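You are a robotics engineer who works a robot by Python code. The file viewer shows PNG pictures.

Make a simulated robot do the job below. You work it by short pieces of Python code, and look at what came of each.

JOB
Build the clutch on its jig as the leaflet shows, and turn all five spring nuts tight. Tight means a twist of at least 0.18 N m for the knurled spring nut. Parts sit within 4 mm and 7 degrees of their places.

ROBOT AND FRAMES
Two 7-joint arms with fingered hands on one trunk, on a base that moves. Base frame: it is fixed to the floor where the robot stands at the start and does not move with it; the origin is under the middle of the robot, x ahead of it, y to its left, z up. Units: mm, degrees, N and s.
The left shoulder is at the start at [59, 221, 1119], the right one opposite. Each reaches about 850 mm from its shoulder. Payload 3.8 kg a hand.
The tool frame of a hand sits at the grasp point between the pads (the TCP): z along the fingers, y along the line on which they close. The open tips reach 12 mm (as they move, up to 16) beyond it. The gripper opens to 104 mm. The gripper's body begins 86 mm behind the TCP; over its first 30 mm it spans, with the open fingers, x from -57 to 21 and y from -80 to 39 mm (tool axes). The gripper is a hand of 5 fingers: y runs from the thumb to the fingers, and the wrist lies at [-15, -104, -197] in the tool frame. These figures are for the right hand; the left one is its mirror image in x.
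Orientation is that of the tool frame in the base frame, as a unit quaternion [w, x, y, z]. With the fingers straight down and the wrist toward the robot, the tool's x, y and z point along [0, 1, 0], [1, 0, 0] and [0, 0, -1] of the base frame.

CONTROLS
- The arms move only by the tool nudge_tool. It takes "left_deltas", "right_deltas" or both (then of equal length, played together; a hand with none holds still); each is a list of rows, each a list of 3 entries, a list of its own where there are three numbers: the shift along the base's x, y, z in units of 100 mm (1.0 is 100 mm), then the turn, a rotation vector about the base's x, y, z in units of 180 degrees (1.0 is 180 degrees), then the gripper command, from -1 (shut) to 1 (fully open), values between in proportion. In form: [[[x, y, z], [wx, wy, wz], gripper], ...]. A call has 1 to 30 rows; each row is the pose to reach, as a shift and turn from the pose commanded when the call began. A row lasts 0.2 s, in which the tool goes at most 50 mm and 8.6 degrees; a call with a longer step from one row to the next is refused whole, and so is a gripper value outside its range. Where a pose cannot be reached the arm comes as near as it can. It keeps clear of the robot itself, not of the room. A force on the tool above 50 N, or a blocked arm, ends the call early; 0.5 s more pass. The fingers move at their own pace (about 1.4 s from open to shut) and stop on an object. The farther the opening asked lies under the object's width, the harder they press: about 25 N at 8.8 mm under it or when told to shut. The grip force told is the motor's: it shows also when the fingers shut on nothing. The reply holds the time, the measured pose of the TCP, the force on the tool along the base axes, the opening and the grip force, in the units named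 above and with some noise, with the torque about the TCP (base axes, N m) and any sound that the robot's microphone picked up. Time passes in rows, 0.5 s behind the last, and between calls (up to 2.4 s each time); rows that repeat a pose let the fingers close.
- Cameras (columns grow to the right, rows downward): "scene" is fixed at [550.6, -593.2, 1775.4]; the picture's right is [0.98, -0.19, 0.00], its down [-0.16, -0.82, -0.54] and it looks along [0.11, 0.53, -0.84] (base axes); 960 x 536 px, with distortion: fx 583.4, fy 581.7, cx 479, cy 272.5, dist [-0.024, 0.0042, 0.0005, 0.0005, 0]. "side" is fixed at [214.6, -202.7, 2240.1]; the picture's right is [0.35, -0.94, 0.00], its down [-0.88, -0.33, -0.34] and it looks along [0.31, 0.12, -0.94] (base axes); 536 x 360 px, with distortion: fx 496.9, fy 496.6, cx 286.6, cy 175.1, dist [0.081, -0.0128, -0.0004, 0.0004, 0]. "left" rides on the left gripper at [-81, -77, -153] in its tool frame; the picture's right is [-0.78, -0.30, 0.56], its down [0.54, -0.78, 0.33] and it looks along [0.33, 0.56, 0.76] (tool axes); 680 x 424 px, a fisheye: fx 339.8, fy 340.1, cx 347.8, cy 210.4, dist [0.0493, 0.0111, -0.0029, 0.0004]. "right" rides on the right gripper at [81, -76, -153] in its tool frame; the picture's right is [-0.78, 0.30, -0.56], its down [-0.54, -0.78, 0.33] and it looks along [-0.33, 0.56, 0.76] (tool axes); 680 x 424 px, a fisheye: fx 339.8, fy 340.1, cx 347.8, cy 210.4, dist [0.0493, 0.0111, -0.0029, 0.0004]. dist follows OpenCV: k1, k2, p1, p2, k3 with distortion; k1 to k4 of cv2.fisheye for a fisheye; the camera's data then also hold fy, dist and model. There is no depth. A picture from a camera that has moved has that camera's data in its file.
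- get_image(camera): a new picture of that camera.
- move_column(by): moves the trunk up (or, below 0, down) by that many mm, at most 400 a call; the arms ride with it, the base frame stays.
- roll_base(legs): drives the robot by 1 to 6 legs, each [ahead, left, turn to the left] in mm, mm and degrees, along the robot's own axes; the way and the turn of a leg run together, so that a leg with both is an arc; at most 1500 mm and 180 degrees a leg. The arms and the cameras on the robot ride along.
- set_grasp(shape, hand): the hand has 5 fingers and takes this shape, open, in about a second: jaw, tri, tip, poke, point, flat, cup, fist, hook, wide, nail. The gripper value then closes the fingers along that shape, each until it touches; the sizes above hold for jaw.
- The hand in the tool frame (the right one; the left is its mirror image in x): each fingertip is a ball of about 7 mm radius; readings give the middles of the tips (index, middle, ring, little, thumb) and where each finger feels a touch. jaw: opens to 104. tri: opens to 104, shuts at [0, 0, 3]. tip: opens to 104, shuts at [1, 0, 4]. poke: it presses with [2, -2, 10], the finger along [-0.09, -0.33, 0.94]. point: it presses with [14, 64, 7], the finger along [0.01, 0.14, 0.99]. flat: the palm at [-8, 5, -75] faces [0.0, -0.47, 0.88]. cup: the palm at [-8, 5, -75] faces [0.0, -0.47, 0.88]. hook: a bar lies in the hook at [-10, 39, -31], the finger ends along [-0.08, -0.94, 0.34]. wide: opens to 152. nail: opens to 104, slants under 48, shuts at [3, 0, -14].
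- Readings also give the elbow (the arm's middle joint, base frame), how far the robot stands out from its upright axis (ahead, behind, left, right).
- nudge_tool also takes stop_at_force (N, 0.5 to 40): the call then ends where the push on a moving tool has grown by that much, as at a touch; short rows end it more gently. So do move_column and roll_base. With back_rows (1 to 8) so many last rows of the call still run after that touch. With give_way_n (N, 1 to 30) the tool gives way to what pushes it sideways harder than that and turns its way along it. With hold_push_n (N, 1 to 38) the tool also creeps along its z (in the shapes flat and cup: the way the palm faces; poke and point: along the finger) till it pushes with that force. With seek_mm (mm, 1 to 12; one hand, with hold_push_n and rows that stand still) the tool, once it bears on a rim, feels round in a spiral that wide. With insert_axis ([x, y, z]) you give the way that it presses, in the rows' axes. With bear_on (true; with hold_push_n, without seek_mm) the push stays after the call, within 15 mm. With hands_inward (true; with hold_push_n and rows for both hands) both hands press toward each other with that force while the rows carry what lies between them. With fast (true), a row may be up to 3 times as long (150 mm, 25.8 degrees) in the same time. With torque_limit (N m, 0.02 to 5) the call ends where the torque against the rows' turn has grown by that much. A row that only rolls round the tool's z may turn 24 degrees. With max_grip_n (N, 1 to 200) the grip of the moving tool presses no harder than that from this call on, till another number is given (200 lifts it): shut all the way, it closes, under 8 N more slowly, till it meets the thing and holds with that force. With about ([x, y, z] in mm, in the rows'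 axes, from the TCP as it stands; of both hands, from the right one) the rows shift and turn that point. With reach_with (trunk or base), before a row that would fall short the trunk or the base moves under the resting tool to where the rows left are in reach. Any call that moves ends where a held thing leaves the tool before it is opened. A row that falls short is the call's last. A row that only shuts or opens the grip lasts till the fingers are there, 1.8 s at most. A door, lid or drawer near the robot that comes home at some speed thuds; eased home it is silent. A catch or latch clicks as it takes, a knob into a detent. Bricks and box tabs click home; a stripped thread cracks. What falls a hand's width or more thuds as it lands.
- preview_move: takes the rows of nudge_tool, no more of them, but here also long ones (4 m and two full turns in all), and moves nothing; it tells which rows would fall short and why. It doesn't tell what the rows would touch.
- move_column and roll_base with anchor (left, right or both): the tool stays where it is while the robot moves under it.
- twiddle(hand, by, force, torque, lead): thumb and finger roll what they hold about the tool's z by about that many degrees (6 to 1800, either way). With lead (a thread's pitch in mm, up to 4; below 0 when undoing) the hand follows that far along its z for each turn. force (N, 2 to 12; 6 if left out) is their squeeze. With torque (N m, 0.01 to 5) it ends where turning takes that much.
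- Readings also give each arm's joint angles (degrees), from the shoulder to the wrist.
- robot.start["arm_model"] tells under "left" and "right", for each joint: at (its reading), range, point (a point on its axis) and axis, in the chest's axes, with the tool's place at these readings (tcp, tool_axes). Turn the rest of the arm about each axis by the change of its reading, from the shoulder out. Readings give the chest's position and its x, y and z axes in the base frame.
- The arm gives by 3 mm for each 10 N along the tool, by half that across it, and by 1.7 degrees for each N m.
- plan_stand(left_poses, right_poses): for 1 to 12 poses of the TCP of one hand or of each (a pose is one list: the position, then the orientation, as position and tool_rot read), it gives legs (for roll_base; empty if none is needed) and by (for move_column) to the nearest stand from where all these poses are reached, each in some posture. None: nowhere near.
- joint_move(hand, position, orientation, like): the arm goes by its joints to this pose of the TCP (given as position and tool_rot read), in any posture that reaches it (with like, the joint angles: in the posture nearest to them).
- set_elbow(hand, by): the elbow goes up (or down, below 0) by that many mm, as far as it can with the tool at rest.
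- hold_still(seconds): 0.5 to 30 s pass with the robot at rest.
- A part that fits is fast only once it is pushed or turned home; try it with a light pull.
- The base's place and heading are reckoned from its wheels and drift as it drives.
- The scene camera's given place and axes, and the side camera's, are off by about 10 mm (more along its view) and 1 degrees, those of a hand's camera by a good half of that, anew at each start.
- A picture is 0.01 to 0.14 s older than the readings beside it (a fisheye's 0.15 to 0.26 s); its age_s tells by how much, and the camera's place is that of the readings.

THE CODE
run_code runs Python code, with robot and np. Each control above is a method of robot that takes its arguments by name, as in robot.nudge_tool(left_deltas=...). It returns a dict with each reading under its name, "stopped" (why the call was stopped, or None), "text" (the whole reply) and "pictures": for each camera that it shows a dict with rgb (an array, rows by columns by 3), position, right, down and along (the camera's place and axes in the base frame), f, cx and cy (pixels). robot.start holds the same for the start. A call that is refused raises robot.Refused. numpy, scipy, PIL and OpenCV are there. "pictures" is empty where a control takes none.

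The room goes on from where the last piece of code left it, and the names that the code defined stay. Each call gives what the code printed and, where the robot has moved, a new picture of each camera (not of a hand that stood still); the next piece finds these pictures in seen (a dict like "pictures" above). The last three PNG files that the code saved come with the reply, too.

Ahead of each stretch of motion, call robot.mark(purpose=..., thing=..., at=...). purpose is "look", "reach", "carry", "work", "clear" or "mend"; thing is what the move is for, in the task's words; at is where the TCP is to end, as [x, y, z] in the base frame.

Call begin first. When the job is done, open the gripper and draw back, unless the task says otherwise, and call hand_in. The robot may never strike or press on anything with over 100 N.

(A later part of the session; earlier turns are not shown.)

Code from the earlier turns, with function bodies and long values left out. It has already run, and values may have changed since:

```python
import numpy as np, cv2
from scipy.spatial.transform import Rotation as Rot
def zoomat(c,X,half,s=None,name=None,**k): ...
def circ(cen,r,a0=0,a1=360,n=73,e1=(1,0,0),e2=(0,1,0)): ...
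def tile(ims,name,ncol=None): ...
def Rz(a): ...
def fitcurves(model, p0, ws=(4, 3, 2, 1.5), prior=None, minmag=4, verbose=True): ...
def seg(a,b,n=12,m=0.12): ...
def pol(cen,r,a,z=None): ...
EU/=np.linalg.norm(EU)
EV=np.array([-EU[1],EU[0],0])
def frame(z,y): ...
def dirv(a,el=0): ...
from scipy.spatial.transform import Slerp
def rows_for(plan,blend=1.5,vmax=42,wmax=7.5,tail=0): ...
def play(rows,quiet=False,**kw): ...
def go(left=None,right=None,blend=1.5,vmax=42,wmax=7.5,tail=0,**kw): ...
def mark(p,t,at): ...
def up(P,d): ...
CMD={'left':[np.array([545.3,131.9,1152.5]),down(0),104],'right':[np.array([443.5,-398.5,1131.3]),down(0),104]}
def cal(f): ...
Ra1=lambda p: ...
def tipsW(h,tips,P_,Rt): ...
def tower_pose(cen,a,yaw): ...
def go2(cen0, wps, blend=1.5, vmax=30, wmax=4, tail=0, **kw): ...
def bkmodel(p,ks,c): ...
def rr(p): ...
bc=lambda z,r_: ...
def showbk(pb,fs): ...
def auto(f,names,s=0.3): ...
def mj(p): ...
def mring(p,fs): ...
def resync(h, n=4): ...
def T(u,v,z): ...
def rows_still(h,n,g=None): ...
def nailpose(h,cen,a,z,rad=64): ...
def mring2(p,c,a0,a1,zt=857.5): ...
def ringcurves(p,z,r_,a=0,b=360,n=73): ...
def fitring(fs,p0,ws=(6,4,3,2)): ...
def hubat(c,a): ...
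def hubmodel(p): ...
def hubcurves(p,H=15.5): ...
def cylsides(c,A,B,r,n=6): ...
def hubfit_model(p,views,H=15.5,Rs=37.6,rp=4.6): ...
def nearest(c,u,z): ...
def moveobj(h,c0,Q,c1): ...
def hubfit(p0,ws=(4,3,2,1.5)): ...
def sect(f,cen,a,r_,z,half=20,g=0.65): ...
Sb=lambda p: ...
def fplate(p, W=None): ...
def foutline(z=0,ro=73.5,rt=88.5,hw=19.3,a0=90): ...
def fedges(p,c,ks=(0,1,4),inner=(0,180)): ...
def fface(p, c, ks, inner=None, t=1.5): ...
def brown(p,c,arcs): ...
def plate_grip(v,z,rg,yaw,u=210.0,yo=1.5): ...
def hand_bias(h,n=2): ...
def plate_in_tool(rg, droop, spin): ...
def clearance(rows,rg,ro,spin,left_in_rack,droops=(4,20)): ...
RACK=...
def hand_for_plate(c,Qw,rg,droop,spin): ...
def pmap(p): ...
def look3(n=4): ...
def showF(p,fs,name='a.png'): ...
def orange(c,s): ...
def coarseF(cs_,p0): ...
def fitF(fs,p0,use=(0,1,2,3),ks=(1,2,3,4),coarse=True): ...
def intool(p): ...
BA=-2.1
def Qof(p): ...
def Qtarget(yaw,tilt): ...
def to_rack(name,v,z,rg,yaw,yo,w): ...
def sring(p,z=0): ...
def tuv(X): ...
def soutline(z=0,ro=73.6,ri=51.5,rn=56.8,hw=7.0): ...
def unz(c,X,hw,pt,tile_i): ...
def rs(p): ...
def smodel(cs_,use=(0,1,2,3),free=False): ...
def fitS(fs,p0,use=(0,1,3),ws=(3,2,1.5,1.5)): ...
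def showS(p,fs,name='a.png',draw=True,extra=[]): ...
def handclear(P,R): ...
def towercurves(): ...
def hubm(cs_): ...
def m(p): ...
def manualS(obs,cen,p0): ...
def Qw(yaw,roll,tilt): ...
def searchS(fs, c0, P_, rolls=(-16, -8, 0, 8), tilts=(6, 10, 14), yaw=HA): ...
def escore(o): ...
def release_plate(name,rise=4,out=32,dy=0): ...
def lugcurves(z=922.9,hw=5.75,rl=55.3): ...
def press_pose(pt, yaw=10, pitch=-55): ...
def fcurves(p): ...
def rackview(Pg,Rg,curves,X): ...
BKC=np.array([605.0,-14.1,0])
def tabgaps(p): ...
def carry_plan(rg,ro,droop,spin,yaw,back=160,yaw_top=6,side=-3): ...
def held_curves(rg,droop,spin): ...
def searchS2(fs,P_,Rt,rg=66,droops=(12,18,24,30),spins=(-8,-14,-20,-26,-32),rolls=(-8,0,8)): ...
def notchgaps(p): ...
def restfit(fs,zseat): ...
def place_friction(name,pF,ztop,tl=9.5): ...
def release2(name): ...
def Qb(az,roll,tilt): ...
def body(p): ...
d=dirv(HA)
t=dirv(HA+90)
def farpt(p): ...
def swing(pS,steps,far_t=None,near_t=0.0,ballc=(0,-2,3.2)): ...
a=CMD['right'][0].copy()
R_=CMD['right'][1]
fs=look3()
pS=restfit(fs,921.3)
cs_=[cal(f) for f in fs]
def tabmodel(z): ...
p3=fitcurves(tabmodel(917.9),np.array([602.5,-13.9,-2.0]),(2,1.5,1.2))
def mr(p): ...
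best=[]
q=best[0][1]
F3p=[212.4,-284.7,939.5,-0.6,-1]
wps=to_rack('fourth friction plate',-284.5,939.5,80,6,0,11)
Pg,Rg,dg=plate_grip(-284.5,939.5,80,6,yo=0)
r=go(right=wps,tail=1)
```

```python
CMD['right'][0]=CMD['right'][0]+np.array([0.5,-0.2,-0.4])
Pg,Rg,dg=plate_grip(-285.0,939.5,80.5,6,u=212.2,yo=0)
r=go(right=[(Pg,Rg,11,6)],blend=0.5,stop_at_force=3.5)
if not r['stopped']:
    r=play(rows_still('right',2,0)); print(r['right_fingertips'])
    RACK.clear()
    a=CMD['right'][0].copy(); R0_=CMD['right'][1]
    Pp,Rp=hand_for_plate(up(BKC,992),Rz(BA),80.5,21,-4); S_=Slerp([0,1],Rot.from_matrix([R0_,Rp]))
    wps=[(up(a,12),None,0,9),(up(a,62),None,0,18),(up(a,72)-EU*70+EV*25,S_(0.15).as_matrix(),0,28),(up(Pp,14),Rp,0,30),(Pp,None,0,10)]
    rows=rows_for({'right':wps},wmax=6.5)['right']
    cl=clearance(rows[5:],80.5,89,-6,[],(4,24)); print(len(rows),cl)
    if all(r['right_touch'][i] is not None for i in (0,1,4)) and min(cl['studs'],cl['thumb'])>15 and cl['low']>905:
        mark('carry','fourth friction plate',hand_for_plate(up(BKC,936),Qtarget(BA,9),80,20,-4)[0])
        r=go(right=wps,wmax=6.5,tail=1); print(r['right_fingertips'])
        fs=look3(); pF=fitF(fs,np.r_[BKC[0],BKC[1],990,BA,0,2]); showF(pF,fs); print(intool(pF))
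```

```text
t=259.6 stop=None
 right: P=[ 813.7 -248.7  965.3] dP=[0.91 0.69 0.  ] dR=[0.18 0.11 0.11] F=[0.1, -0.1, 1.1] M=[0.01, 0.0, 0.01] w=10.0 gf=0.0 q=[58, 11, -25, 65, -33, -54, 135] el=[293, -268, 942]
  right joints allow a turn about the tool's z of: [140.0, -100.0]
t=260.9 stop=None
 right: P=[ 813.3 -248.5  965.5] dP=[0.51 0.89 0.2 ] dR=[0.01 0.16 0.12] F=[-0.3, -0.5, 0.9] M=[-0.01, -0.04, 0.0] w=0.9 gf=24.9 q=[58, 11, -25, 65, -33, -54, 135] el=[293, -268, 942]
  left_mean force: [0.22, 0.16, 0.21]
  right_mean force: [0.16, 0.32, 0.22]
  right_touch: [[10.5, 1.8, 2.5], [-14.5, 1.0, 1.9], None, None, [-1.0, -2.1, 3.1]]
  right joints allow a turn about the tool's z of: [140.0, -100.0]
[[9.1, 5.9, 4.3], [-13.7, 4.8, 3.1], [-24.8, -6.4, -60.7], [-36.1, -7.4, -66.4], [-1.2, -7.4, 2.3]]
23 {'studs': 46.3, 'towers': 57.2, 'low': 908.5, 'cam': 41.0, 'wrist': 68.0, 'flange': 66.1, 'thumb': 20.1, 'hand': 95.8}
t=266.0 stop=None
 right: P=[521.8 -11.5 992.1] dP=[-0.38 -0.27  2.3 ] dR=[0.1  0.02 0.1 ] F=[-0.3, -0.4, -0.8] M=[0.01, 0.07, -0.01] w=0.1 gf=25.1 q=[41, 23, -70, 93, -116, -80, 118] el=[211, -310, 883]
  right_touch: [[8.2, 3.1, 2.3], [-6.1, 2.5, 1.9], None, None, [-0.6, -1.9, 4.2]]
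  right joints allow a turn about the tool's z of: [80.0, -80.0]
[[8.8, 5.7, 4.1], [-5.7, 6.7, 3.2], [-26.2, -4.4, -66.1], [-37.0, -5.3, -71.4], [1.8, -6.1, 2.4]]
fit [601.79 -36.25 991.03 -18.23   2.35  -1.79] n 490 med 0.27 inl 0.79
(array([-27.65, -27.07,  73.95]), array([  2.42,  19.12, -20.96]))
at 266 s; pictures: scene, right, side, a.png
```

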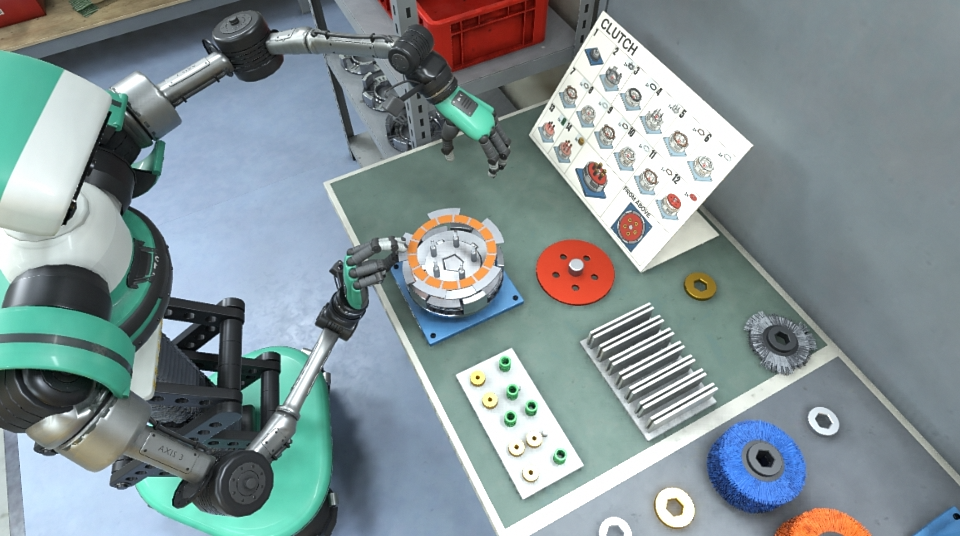

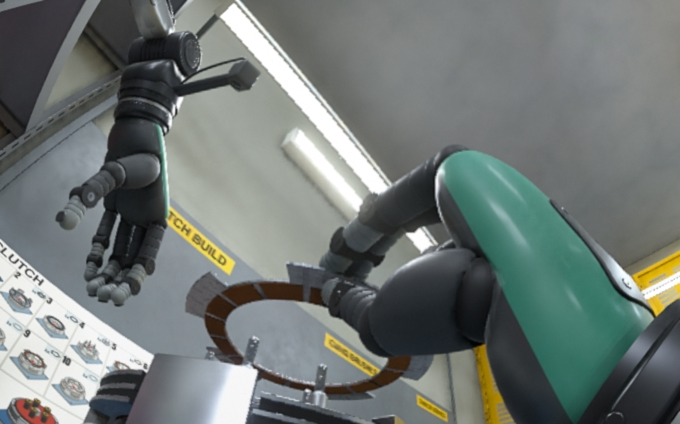

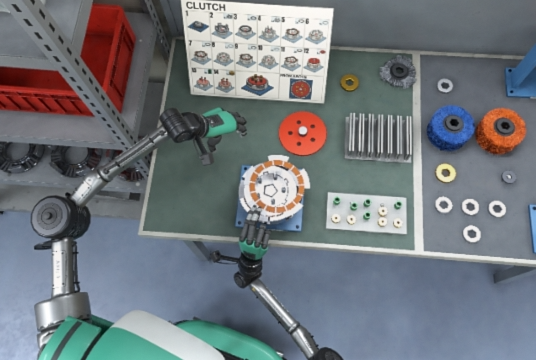

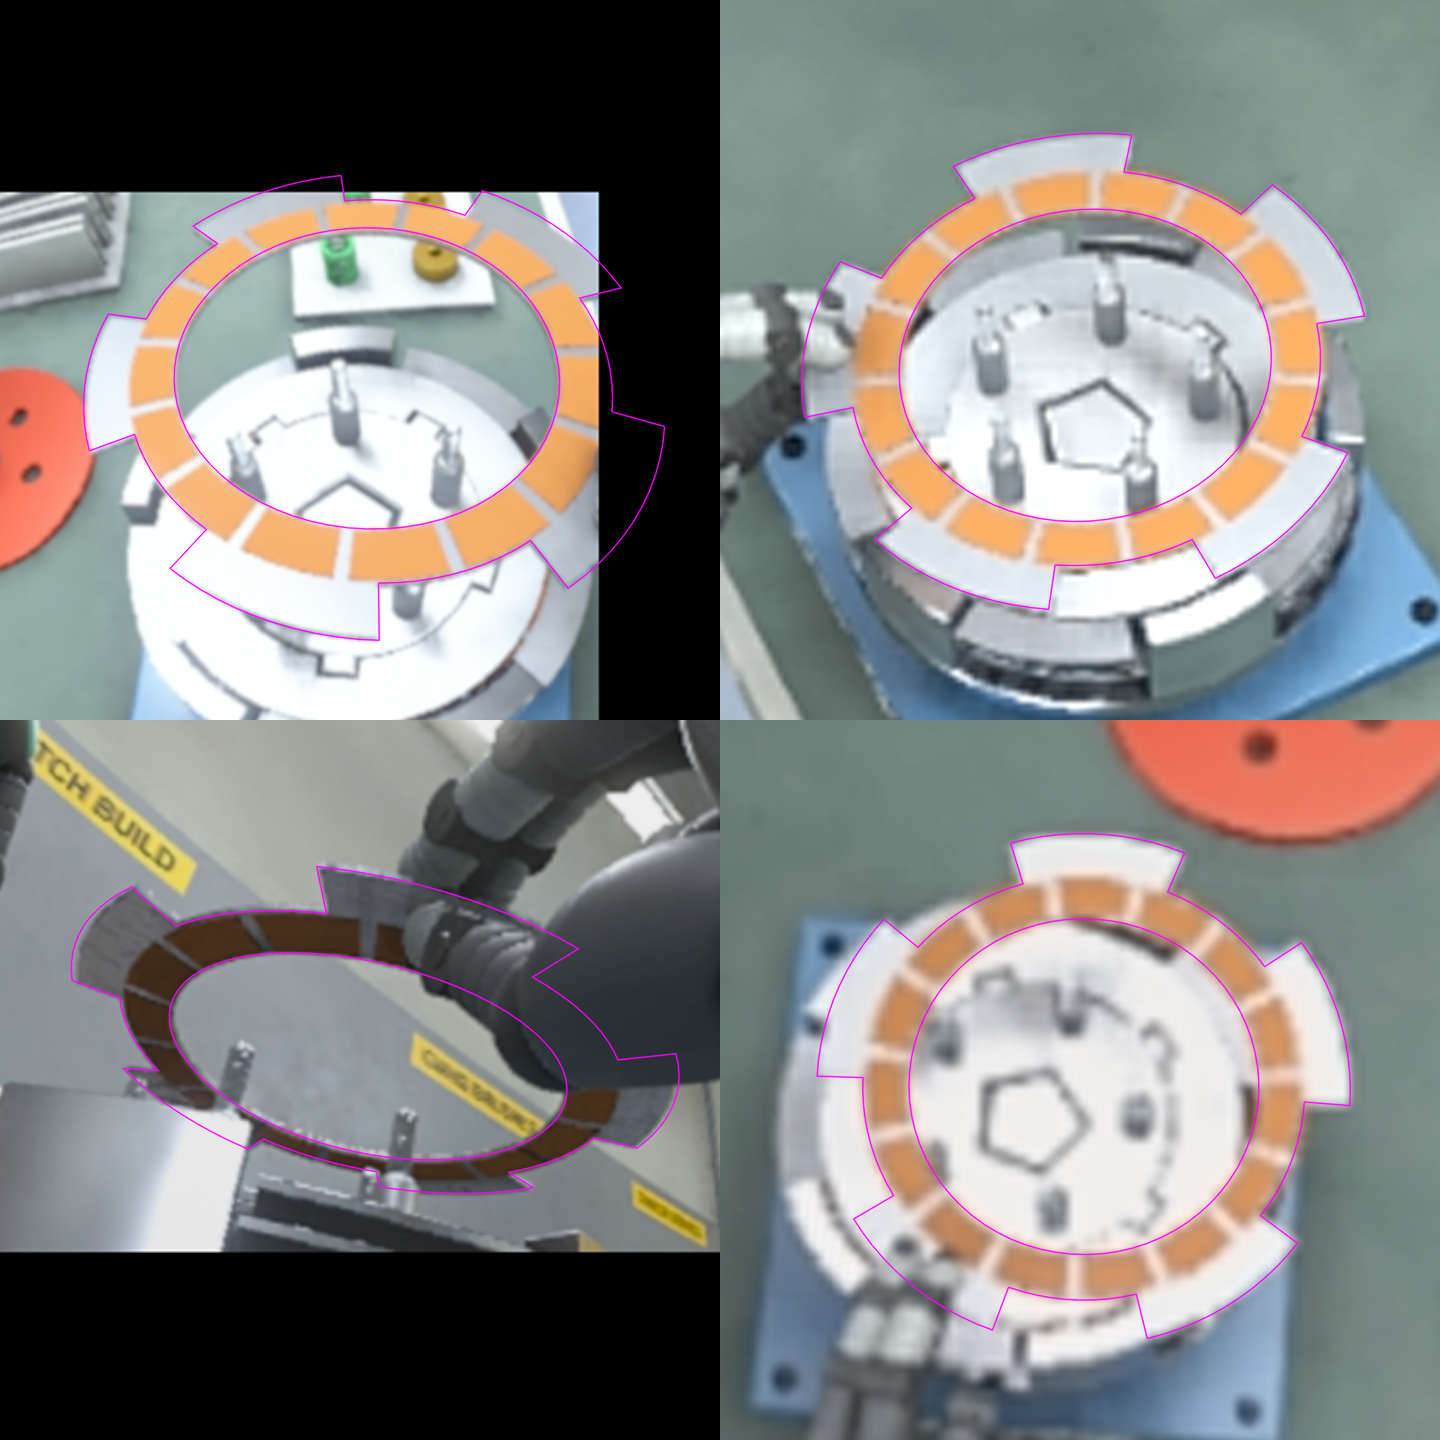

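```python
CMD['right'][0]=CMD['right'][0]+np.array([0,0,1.2])
pF,fs=place_friction('fourth friction plate',pF,922.6,9.0); showF(pF,fs); print(body(pF))
```

```text
fit [605.48 -11.29 946.01  -1.08   2.37  10.44] n 483 med 0.23 inl 0.85
[ 7.6 -0.1  3.9  4.3  1.5  3.6  3.6  1.4  5.8 -1.2]
t=269.7 stop=None
 right: P=[522.  -13.3 945.6] dP=[ 0.28 -0.01 -1.86] dR=[0.32 0.07 0.13] F=[0.5, 0.9, -0.7] M=[-0.01, 0.04, 0.01] w=0.1 gf=25.2 q=[41, 33, -74, 97, -111, -72, 133] el=[202, -356, 896]
  right_touch: [[9.4, 3.6, 3.2], [-7.9, 0.2, 1.5], None, None, [1.7, -1.6, 4.1]]
  right joints allow a turn about the tool's z of: [90.0, -90.0]
fit [606.   -14.72 934.7   -1.83   1.14   7.85] n 447 med 0.25 inl 0.88
[2.8 3.5 2.3 3.5 3.5 1.5 4.9 1.8 3.5 3.1]
[606.   -14.72 934.7   -1.77   0.89   7.88]
at 270 s; pictures: scene, right, side, a.png
```

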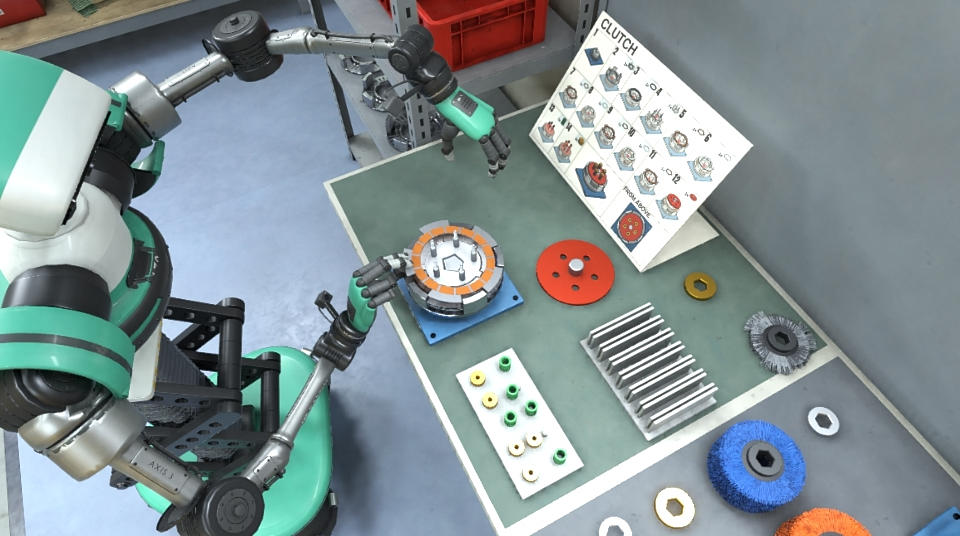

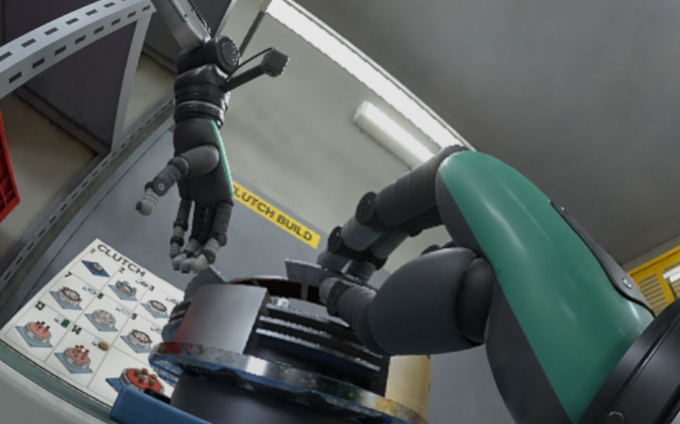

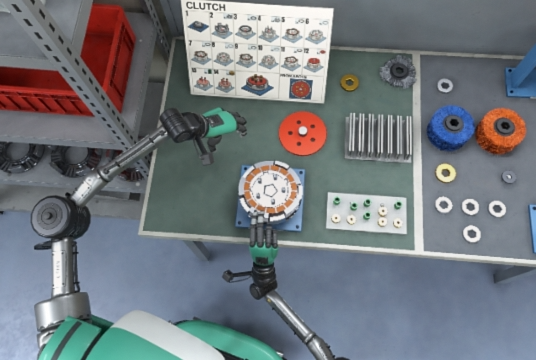

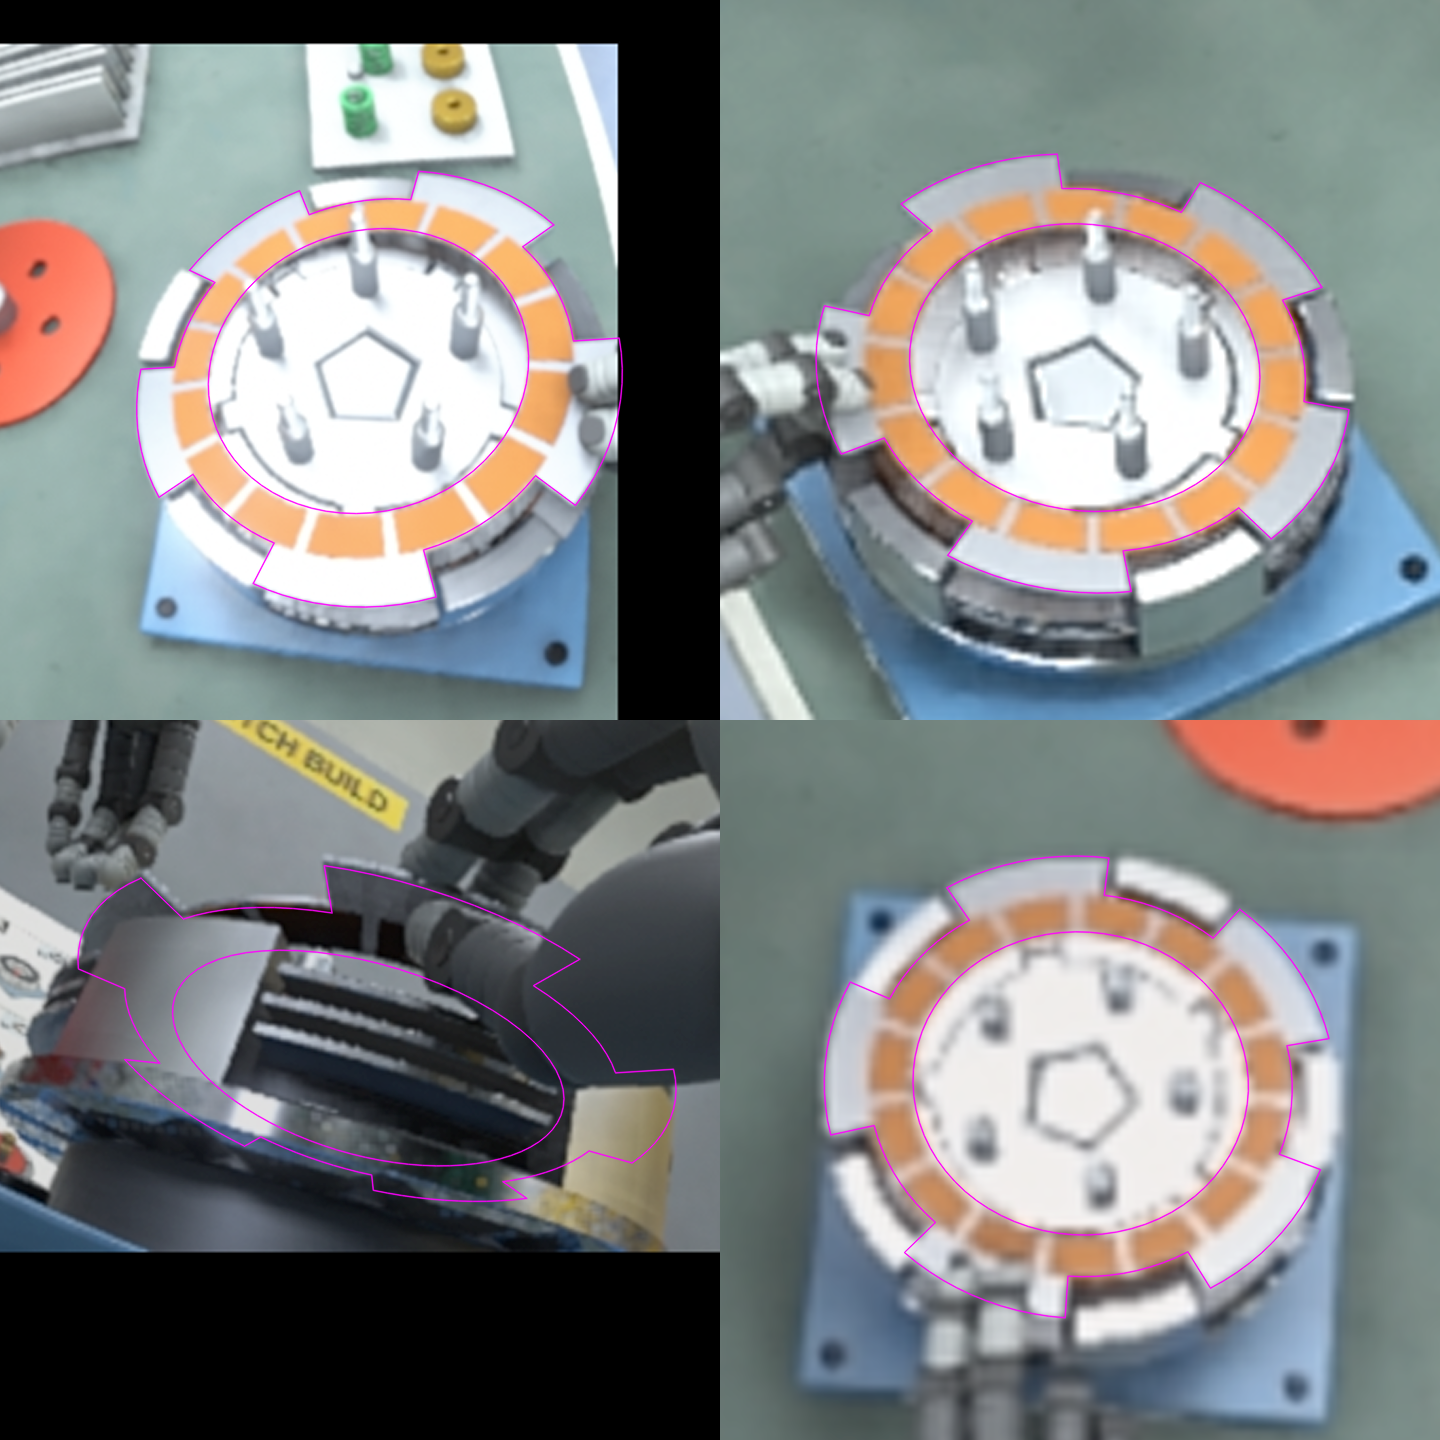

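```python
a=CMD['right'][0].copy(); R_=CMD['right'][1]; d=dirv(BA); t=dirv(BA+90)
mark('clear','fourth friction plate',a-d*30)
b=up(a,3.5)-d*0.5+t*1.6
go(right=[(b,None,9)],blend=0.1,tail=1,quiet=True)
r=play({'right':[(up(b,-1)-d*2.5,R_,9),(up(b,-5)-d*30,R_,9)]})
fs=look3(); pF=fitF(fs,np.r_[BKC[0],BKC[1],924,BA,0,0],use=(0,1,3)); print(np.array(tabgaps(pF))); showF(pF,fs)
```

```text
t=271.8 stop=None
 right: P=[491.8  -8.6 946.3] dP=[0.5  1.98 0.34] dR=[0.36 0.13 0.2 ] F=[0.3, -0.1, -0.5] M=[-0.01, -0.01, 0.02] w=10.0 gf=0.1 q=[38, 34, -75, 102, -112, -73, 129] el=[190, -359, 891]
  right joints allow a turn about the tool's z of: [90.0, -90.0]
fit [604.25 -12.35 926.79  -3.42  -0.38   1.92] n 450 med 0.27 inl 0.86
[ 3.1  3.2  2.1  5.2 -0.1  6.8 -0.5  5.7  1.5  3.5]
at 272 s; pictures: scene, right, side, a.png
```

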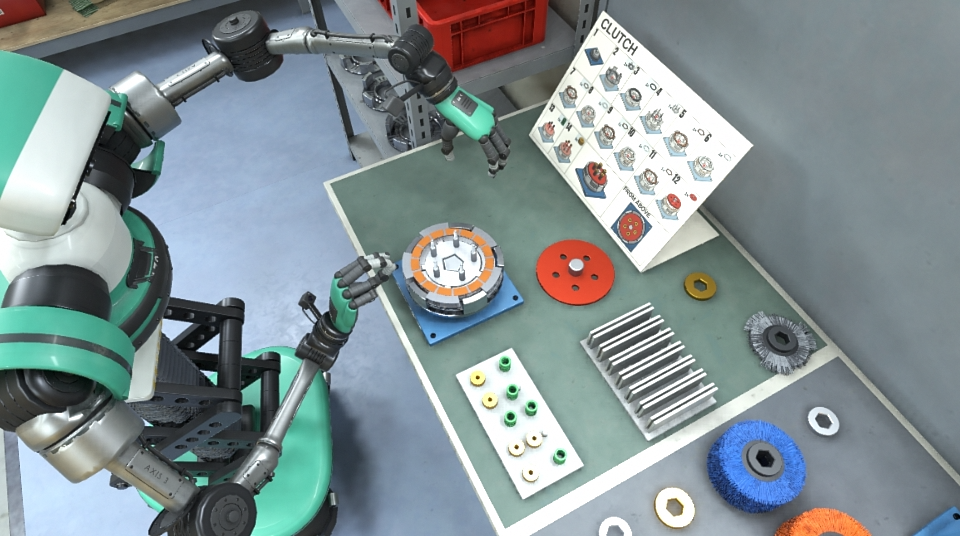

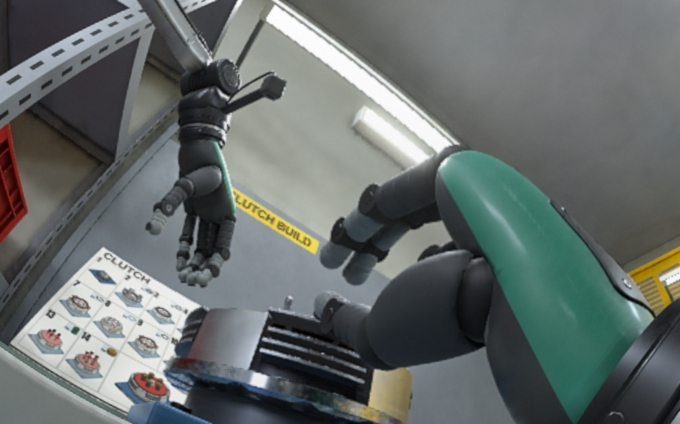

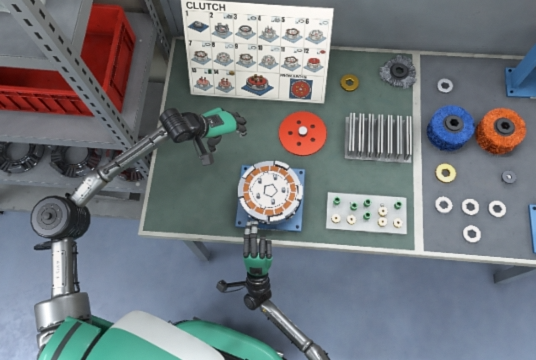

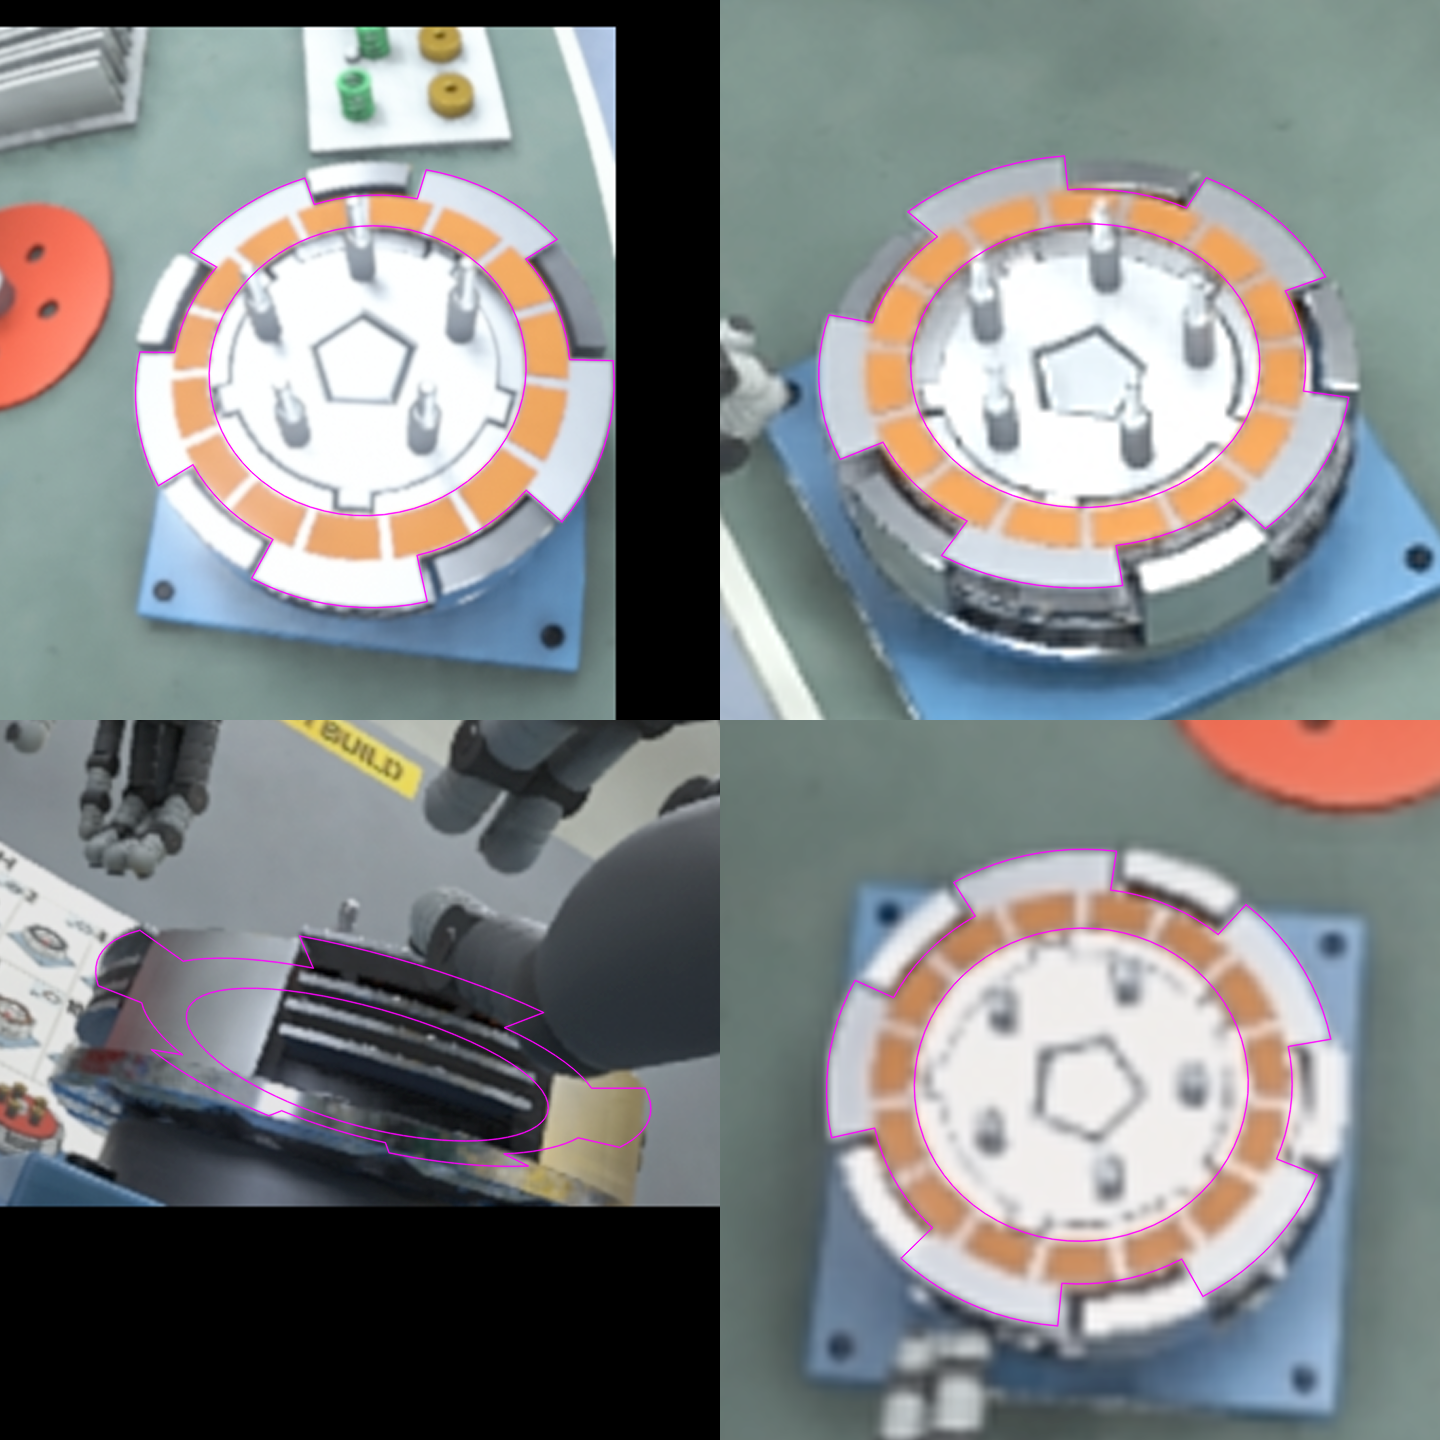

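```python
CMD['right'][0]=CMD['right'][0]+np.array([0.3,1.0,0])
Rn=frame(dirv(16,-42),[0,0,1]); thumb=np.array([0,-13,2.8])
pt=np.array([524.5,-9.5,931.5]); Pn=up(pt,7+4)-Rn@thumb
a=CMD['right'][0].copy(); Rm=Slerp([0,1],Rot.from_matrix([CMD['right'][1],Rn]))(0.75).as_matrix()
wps=[(up(Pn,7)-dirv(0)*14,Rm,9,12),(Pn,Rn,9,6)]
rows=rows_for({'right':wps})['right']
for P_,R_,g in rows: print((P_+R_@thumb).round(), (P_+R_@[0,-28,-9]).round(),(P_+R_@[0,-39,-28]).round())
mark('mend','fourth friction plate',up(Pn,-5)-t*3)
go(right=wps,quiet=True)
r=go(right=[(up(Pn,-7),None,9,2)],blend=0.3,stop_at_force=1.5); print(r['right_fingertips'])
a=CMD['right'][0].copy()
r=go(right=[(up(a,-0.8)-t*4,None,9,2)],blend=0.3,stop_at_force=5)
fs=look3(); pF=fitF(fs,np.r_[BKC[0],BKC[1],924,BA,0,0],use=(0,1,3)); print(np.array(tabgaps(pF))); showF(pF,fs)
```

```text
[498.  -8. 934.] [489. -11. 918.] [473. -17. 904.]
[500.  -8. 936.] [490. -12. 921.] [472. -18. 909.]
[503.  -8. 939.] [491. -12. 925.] [472. -18. 915.]
[506.  -9. 941.] [492. -13. 929.] [472. -19. 922.]
[509.  -9. 944.] [494. -13. 933.] [473. -20. 929.]
[512.  -9. 947.] [496. -14. 938.] [475. -20. 936.]
[516.  -9. 947.] [498. -14. 940.] [477. -20. 941.]
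[520.  -9. 945.] [502. -14. 940.] [481. -20. 942.]
[523.  -9. 943.] [505. -15. 939.] [484. -21. 943.]
[525.  -9. 942.] [506. -15. 939.] [486. -21. 944.]
t=275.3 stop=stopped in row 3 (right hand): the force on the tool changed by as much as was asked; the commanded pose now lies on the row's line, as far along as the tool got
 right: P=[530.7  -8.3 953.6] dP=[-0.16 -0.62  6.57] dR=[ 0.26 -0.08  0.03] F=[1.0, 0.4, 2.7] M=[0.02, -0.01, 0.0] w=8.4 gf=0.1 q=[46, 38, -60, 130, -22, -61, 68] el=[218, -381, 924]
  right_touch: [None, None, None, None, [2.5, -15.4, 12.4]]
  right joints allow a turn about the tool's z of: [100.0, -80.0]
  stopped in row 3 (right hand): the force on the tool changed by as much as was asked; the commanded pose now lies on the row's line, as far along as the tool got
[[9.1, 12.6, 3.6], [-8.9, 10.9, 3.9], [-25.9, -6.8, -55.6], [-37.4, -8.1, -61.8], [0.1, -11.9, 3.0]]
t=276.4 stop=None
 right: P=[530.1 -12.3 950.6] dP=[-0.45 -0.   -2.2 ] dR=[ 0.06 -0.1   0.11] F=[0.6, -0.8, 0.9] M=[-0.02, 0.03, -0.01] w=10.5 gf=0.0 q=[46, 39, -60, 130, -22, -61, 68] el=[213, -385, 927]
  right_touch: [None, None, None, None, [4.0, -18.1, 11.2]]
  right joints allow a turn about the tool's z of: [100.0, -80.0]
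fit [603.82 -12.59 928.42  -3.01  -2.93  -2.41] n 442 med 0.28 inl 0.86
[ 3.6  2.5  3.   4.2  0.9  6.  -0.1  5.7  1.5  3.2]
at 276 s; pictures: scene, right, side, a.png
```

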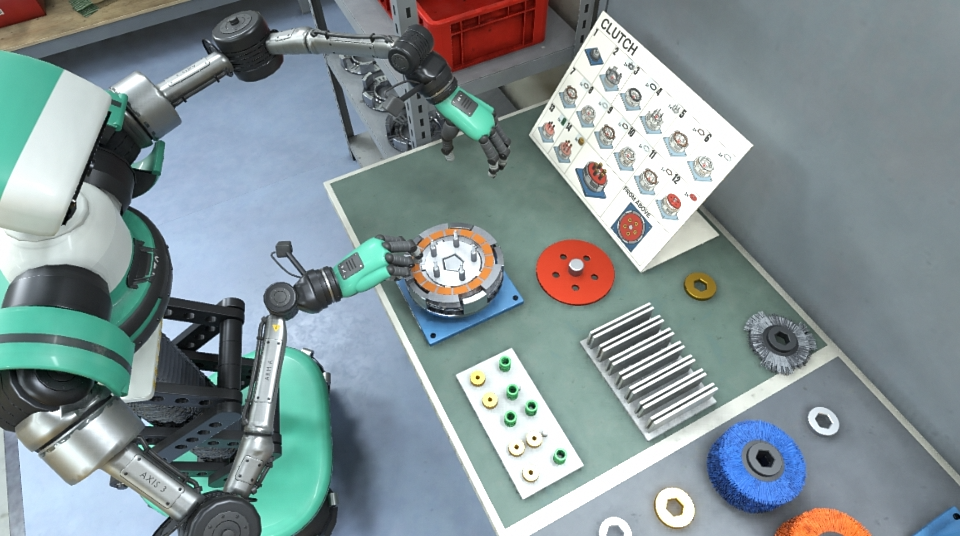

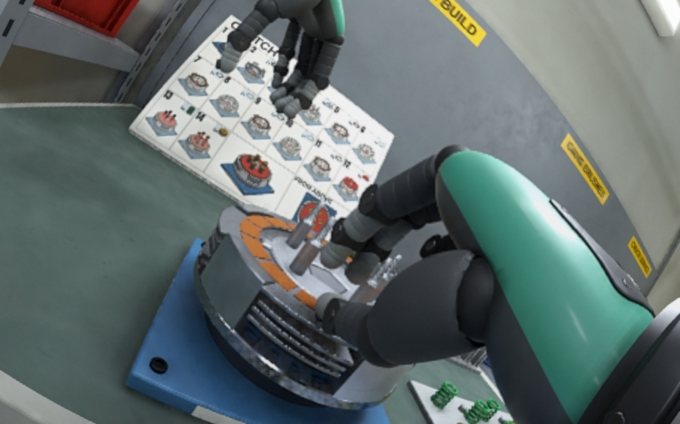

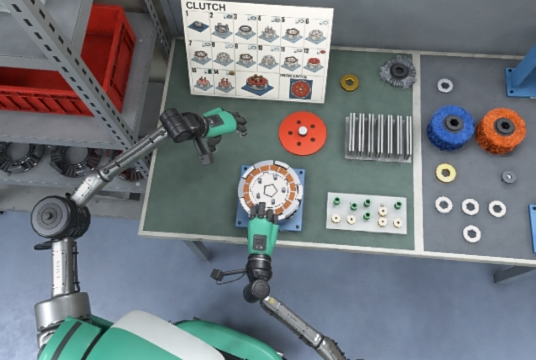

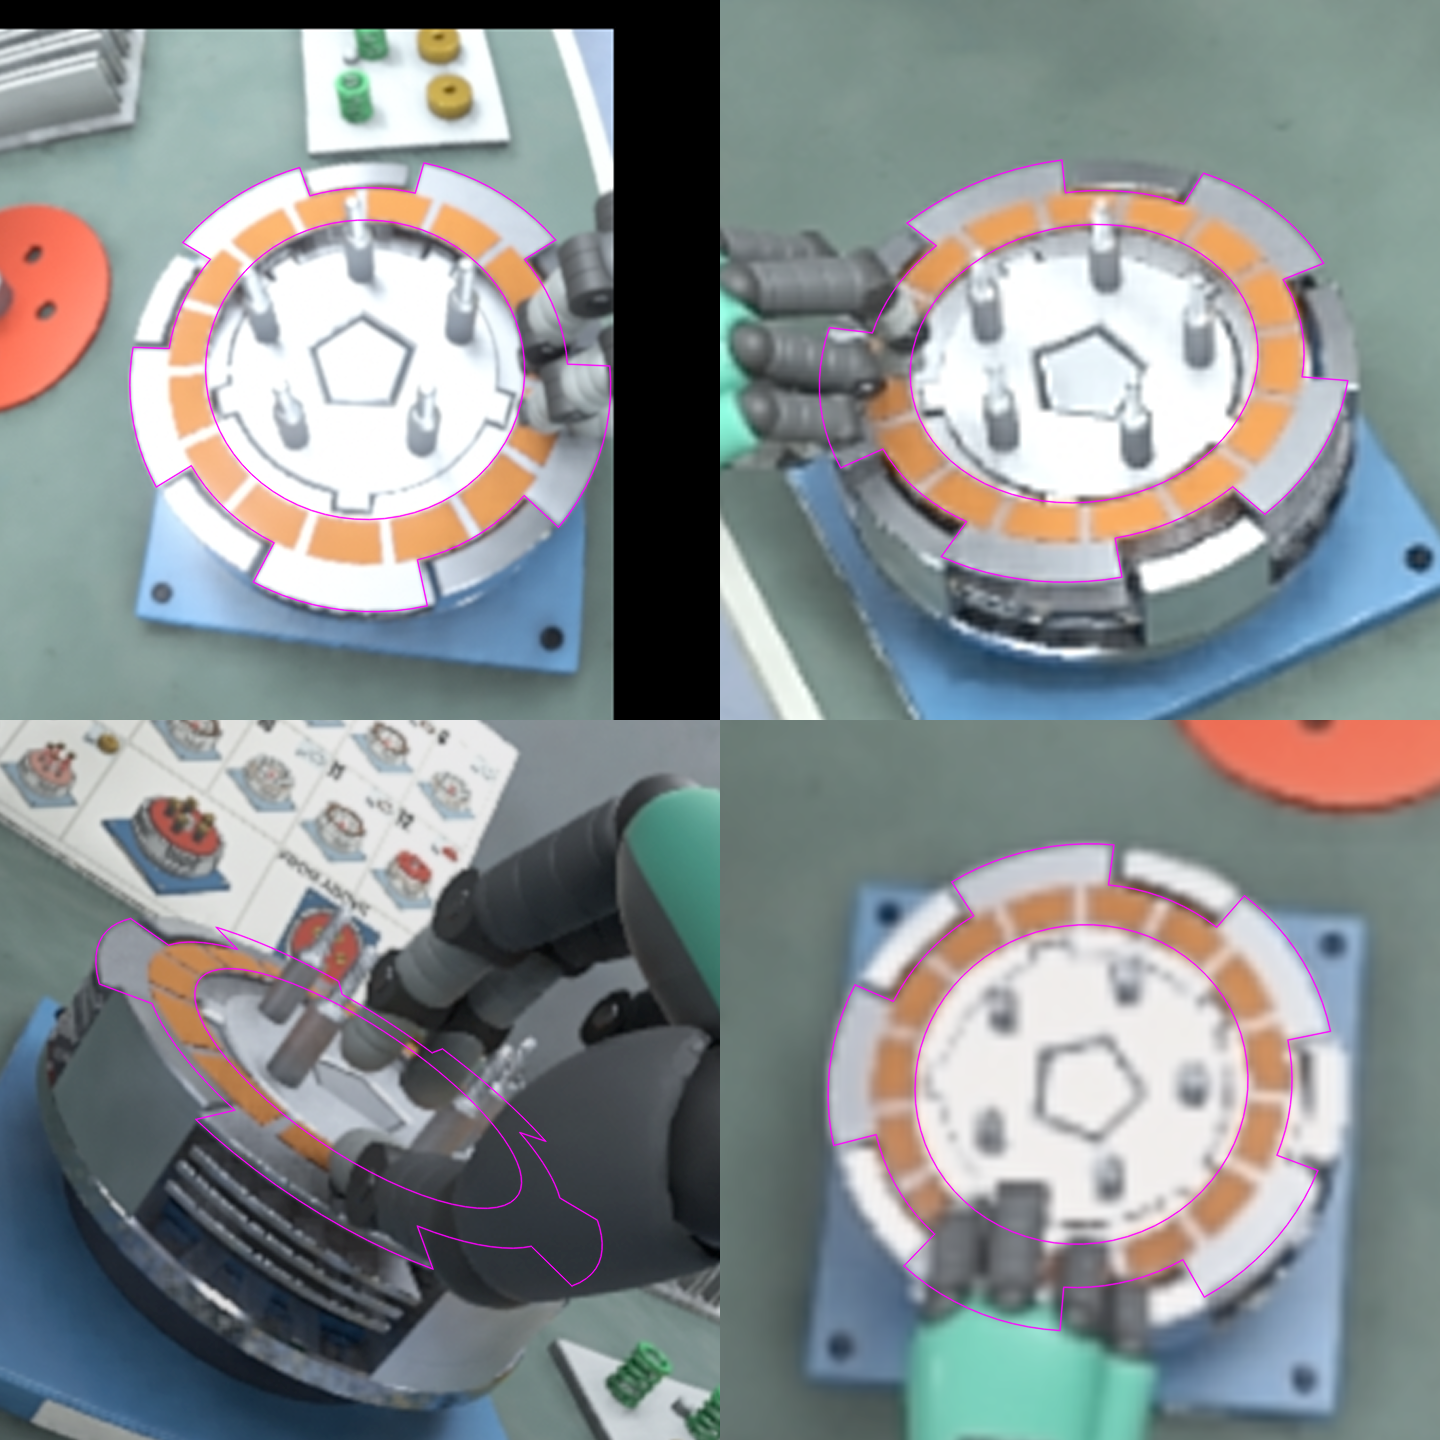

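```python
a=CMD['right'][0].copy()
r=go(right=[(up(a,-0.7)+d*2.6-t*2.0,None,9,1.5)],blend=0.3,stop_at_force=5,tail=1)
fs=look3(); pF=fitF(fs,np.r_[BKC[0],BKC[1],924,BA,0,0],use=(0,1,3)); print(np.array(tabgaps(pF))); showF(pF,fs)
```

```text
t=277.7 stop=None
 right: P=[533.2 -14.8 952.6] dP=[ 0.12 -0.41  0.5 ] dR=[-0.  0.  0.] F=[-0.5, 0.1, 0.9] M=[0.02, 0.02, 0.03] w=7.6 gf=0.1 q=[46, 40, -59, 130, -21, -60, 68] el=[212, -387, 928]
  right_touch: [None, None, None, None, [3.7, -16.4, 13.1]]
  right joints allow a turn about the tool's z of: [110.0, -80.0]
fit [604.01 -12.63 927.06  -3.07  -2.56  -0.46] n 443 med 0.27 inl 0.86
[ 3.4  2.8  2.8  4.4  0.8  6.1 -0.1  5.5  1.6  3.3]
at 278 s; pictures: scene, right, side, a.png
```

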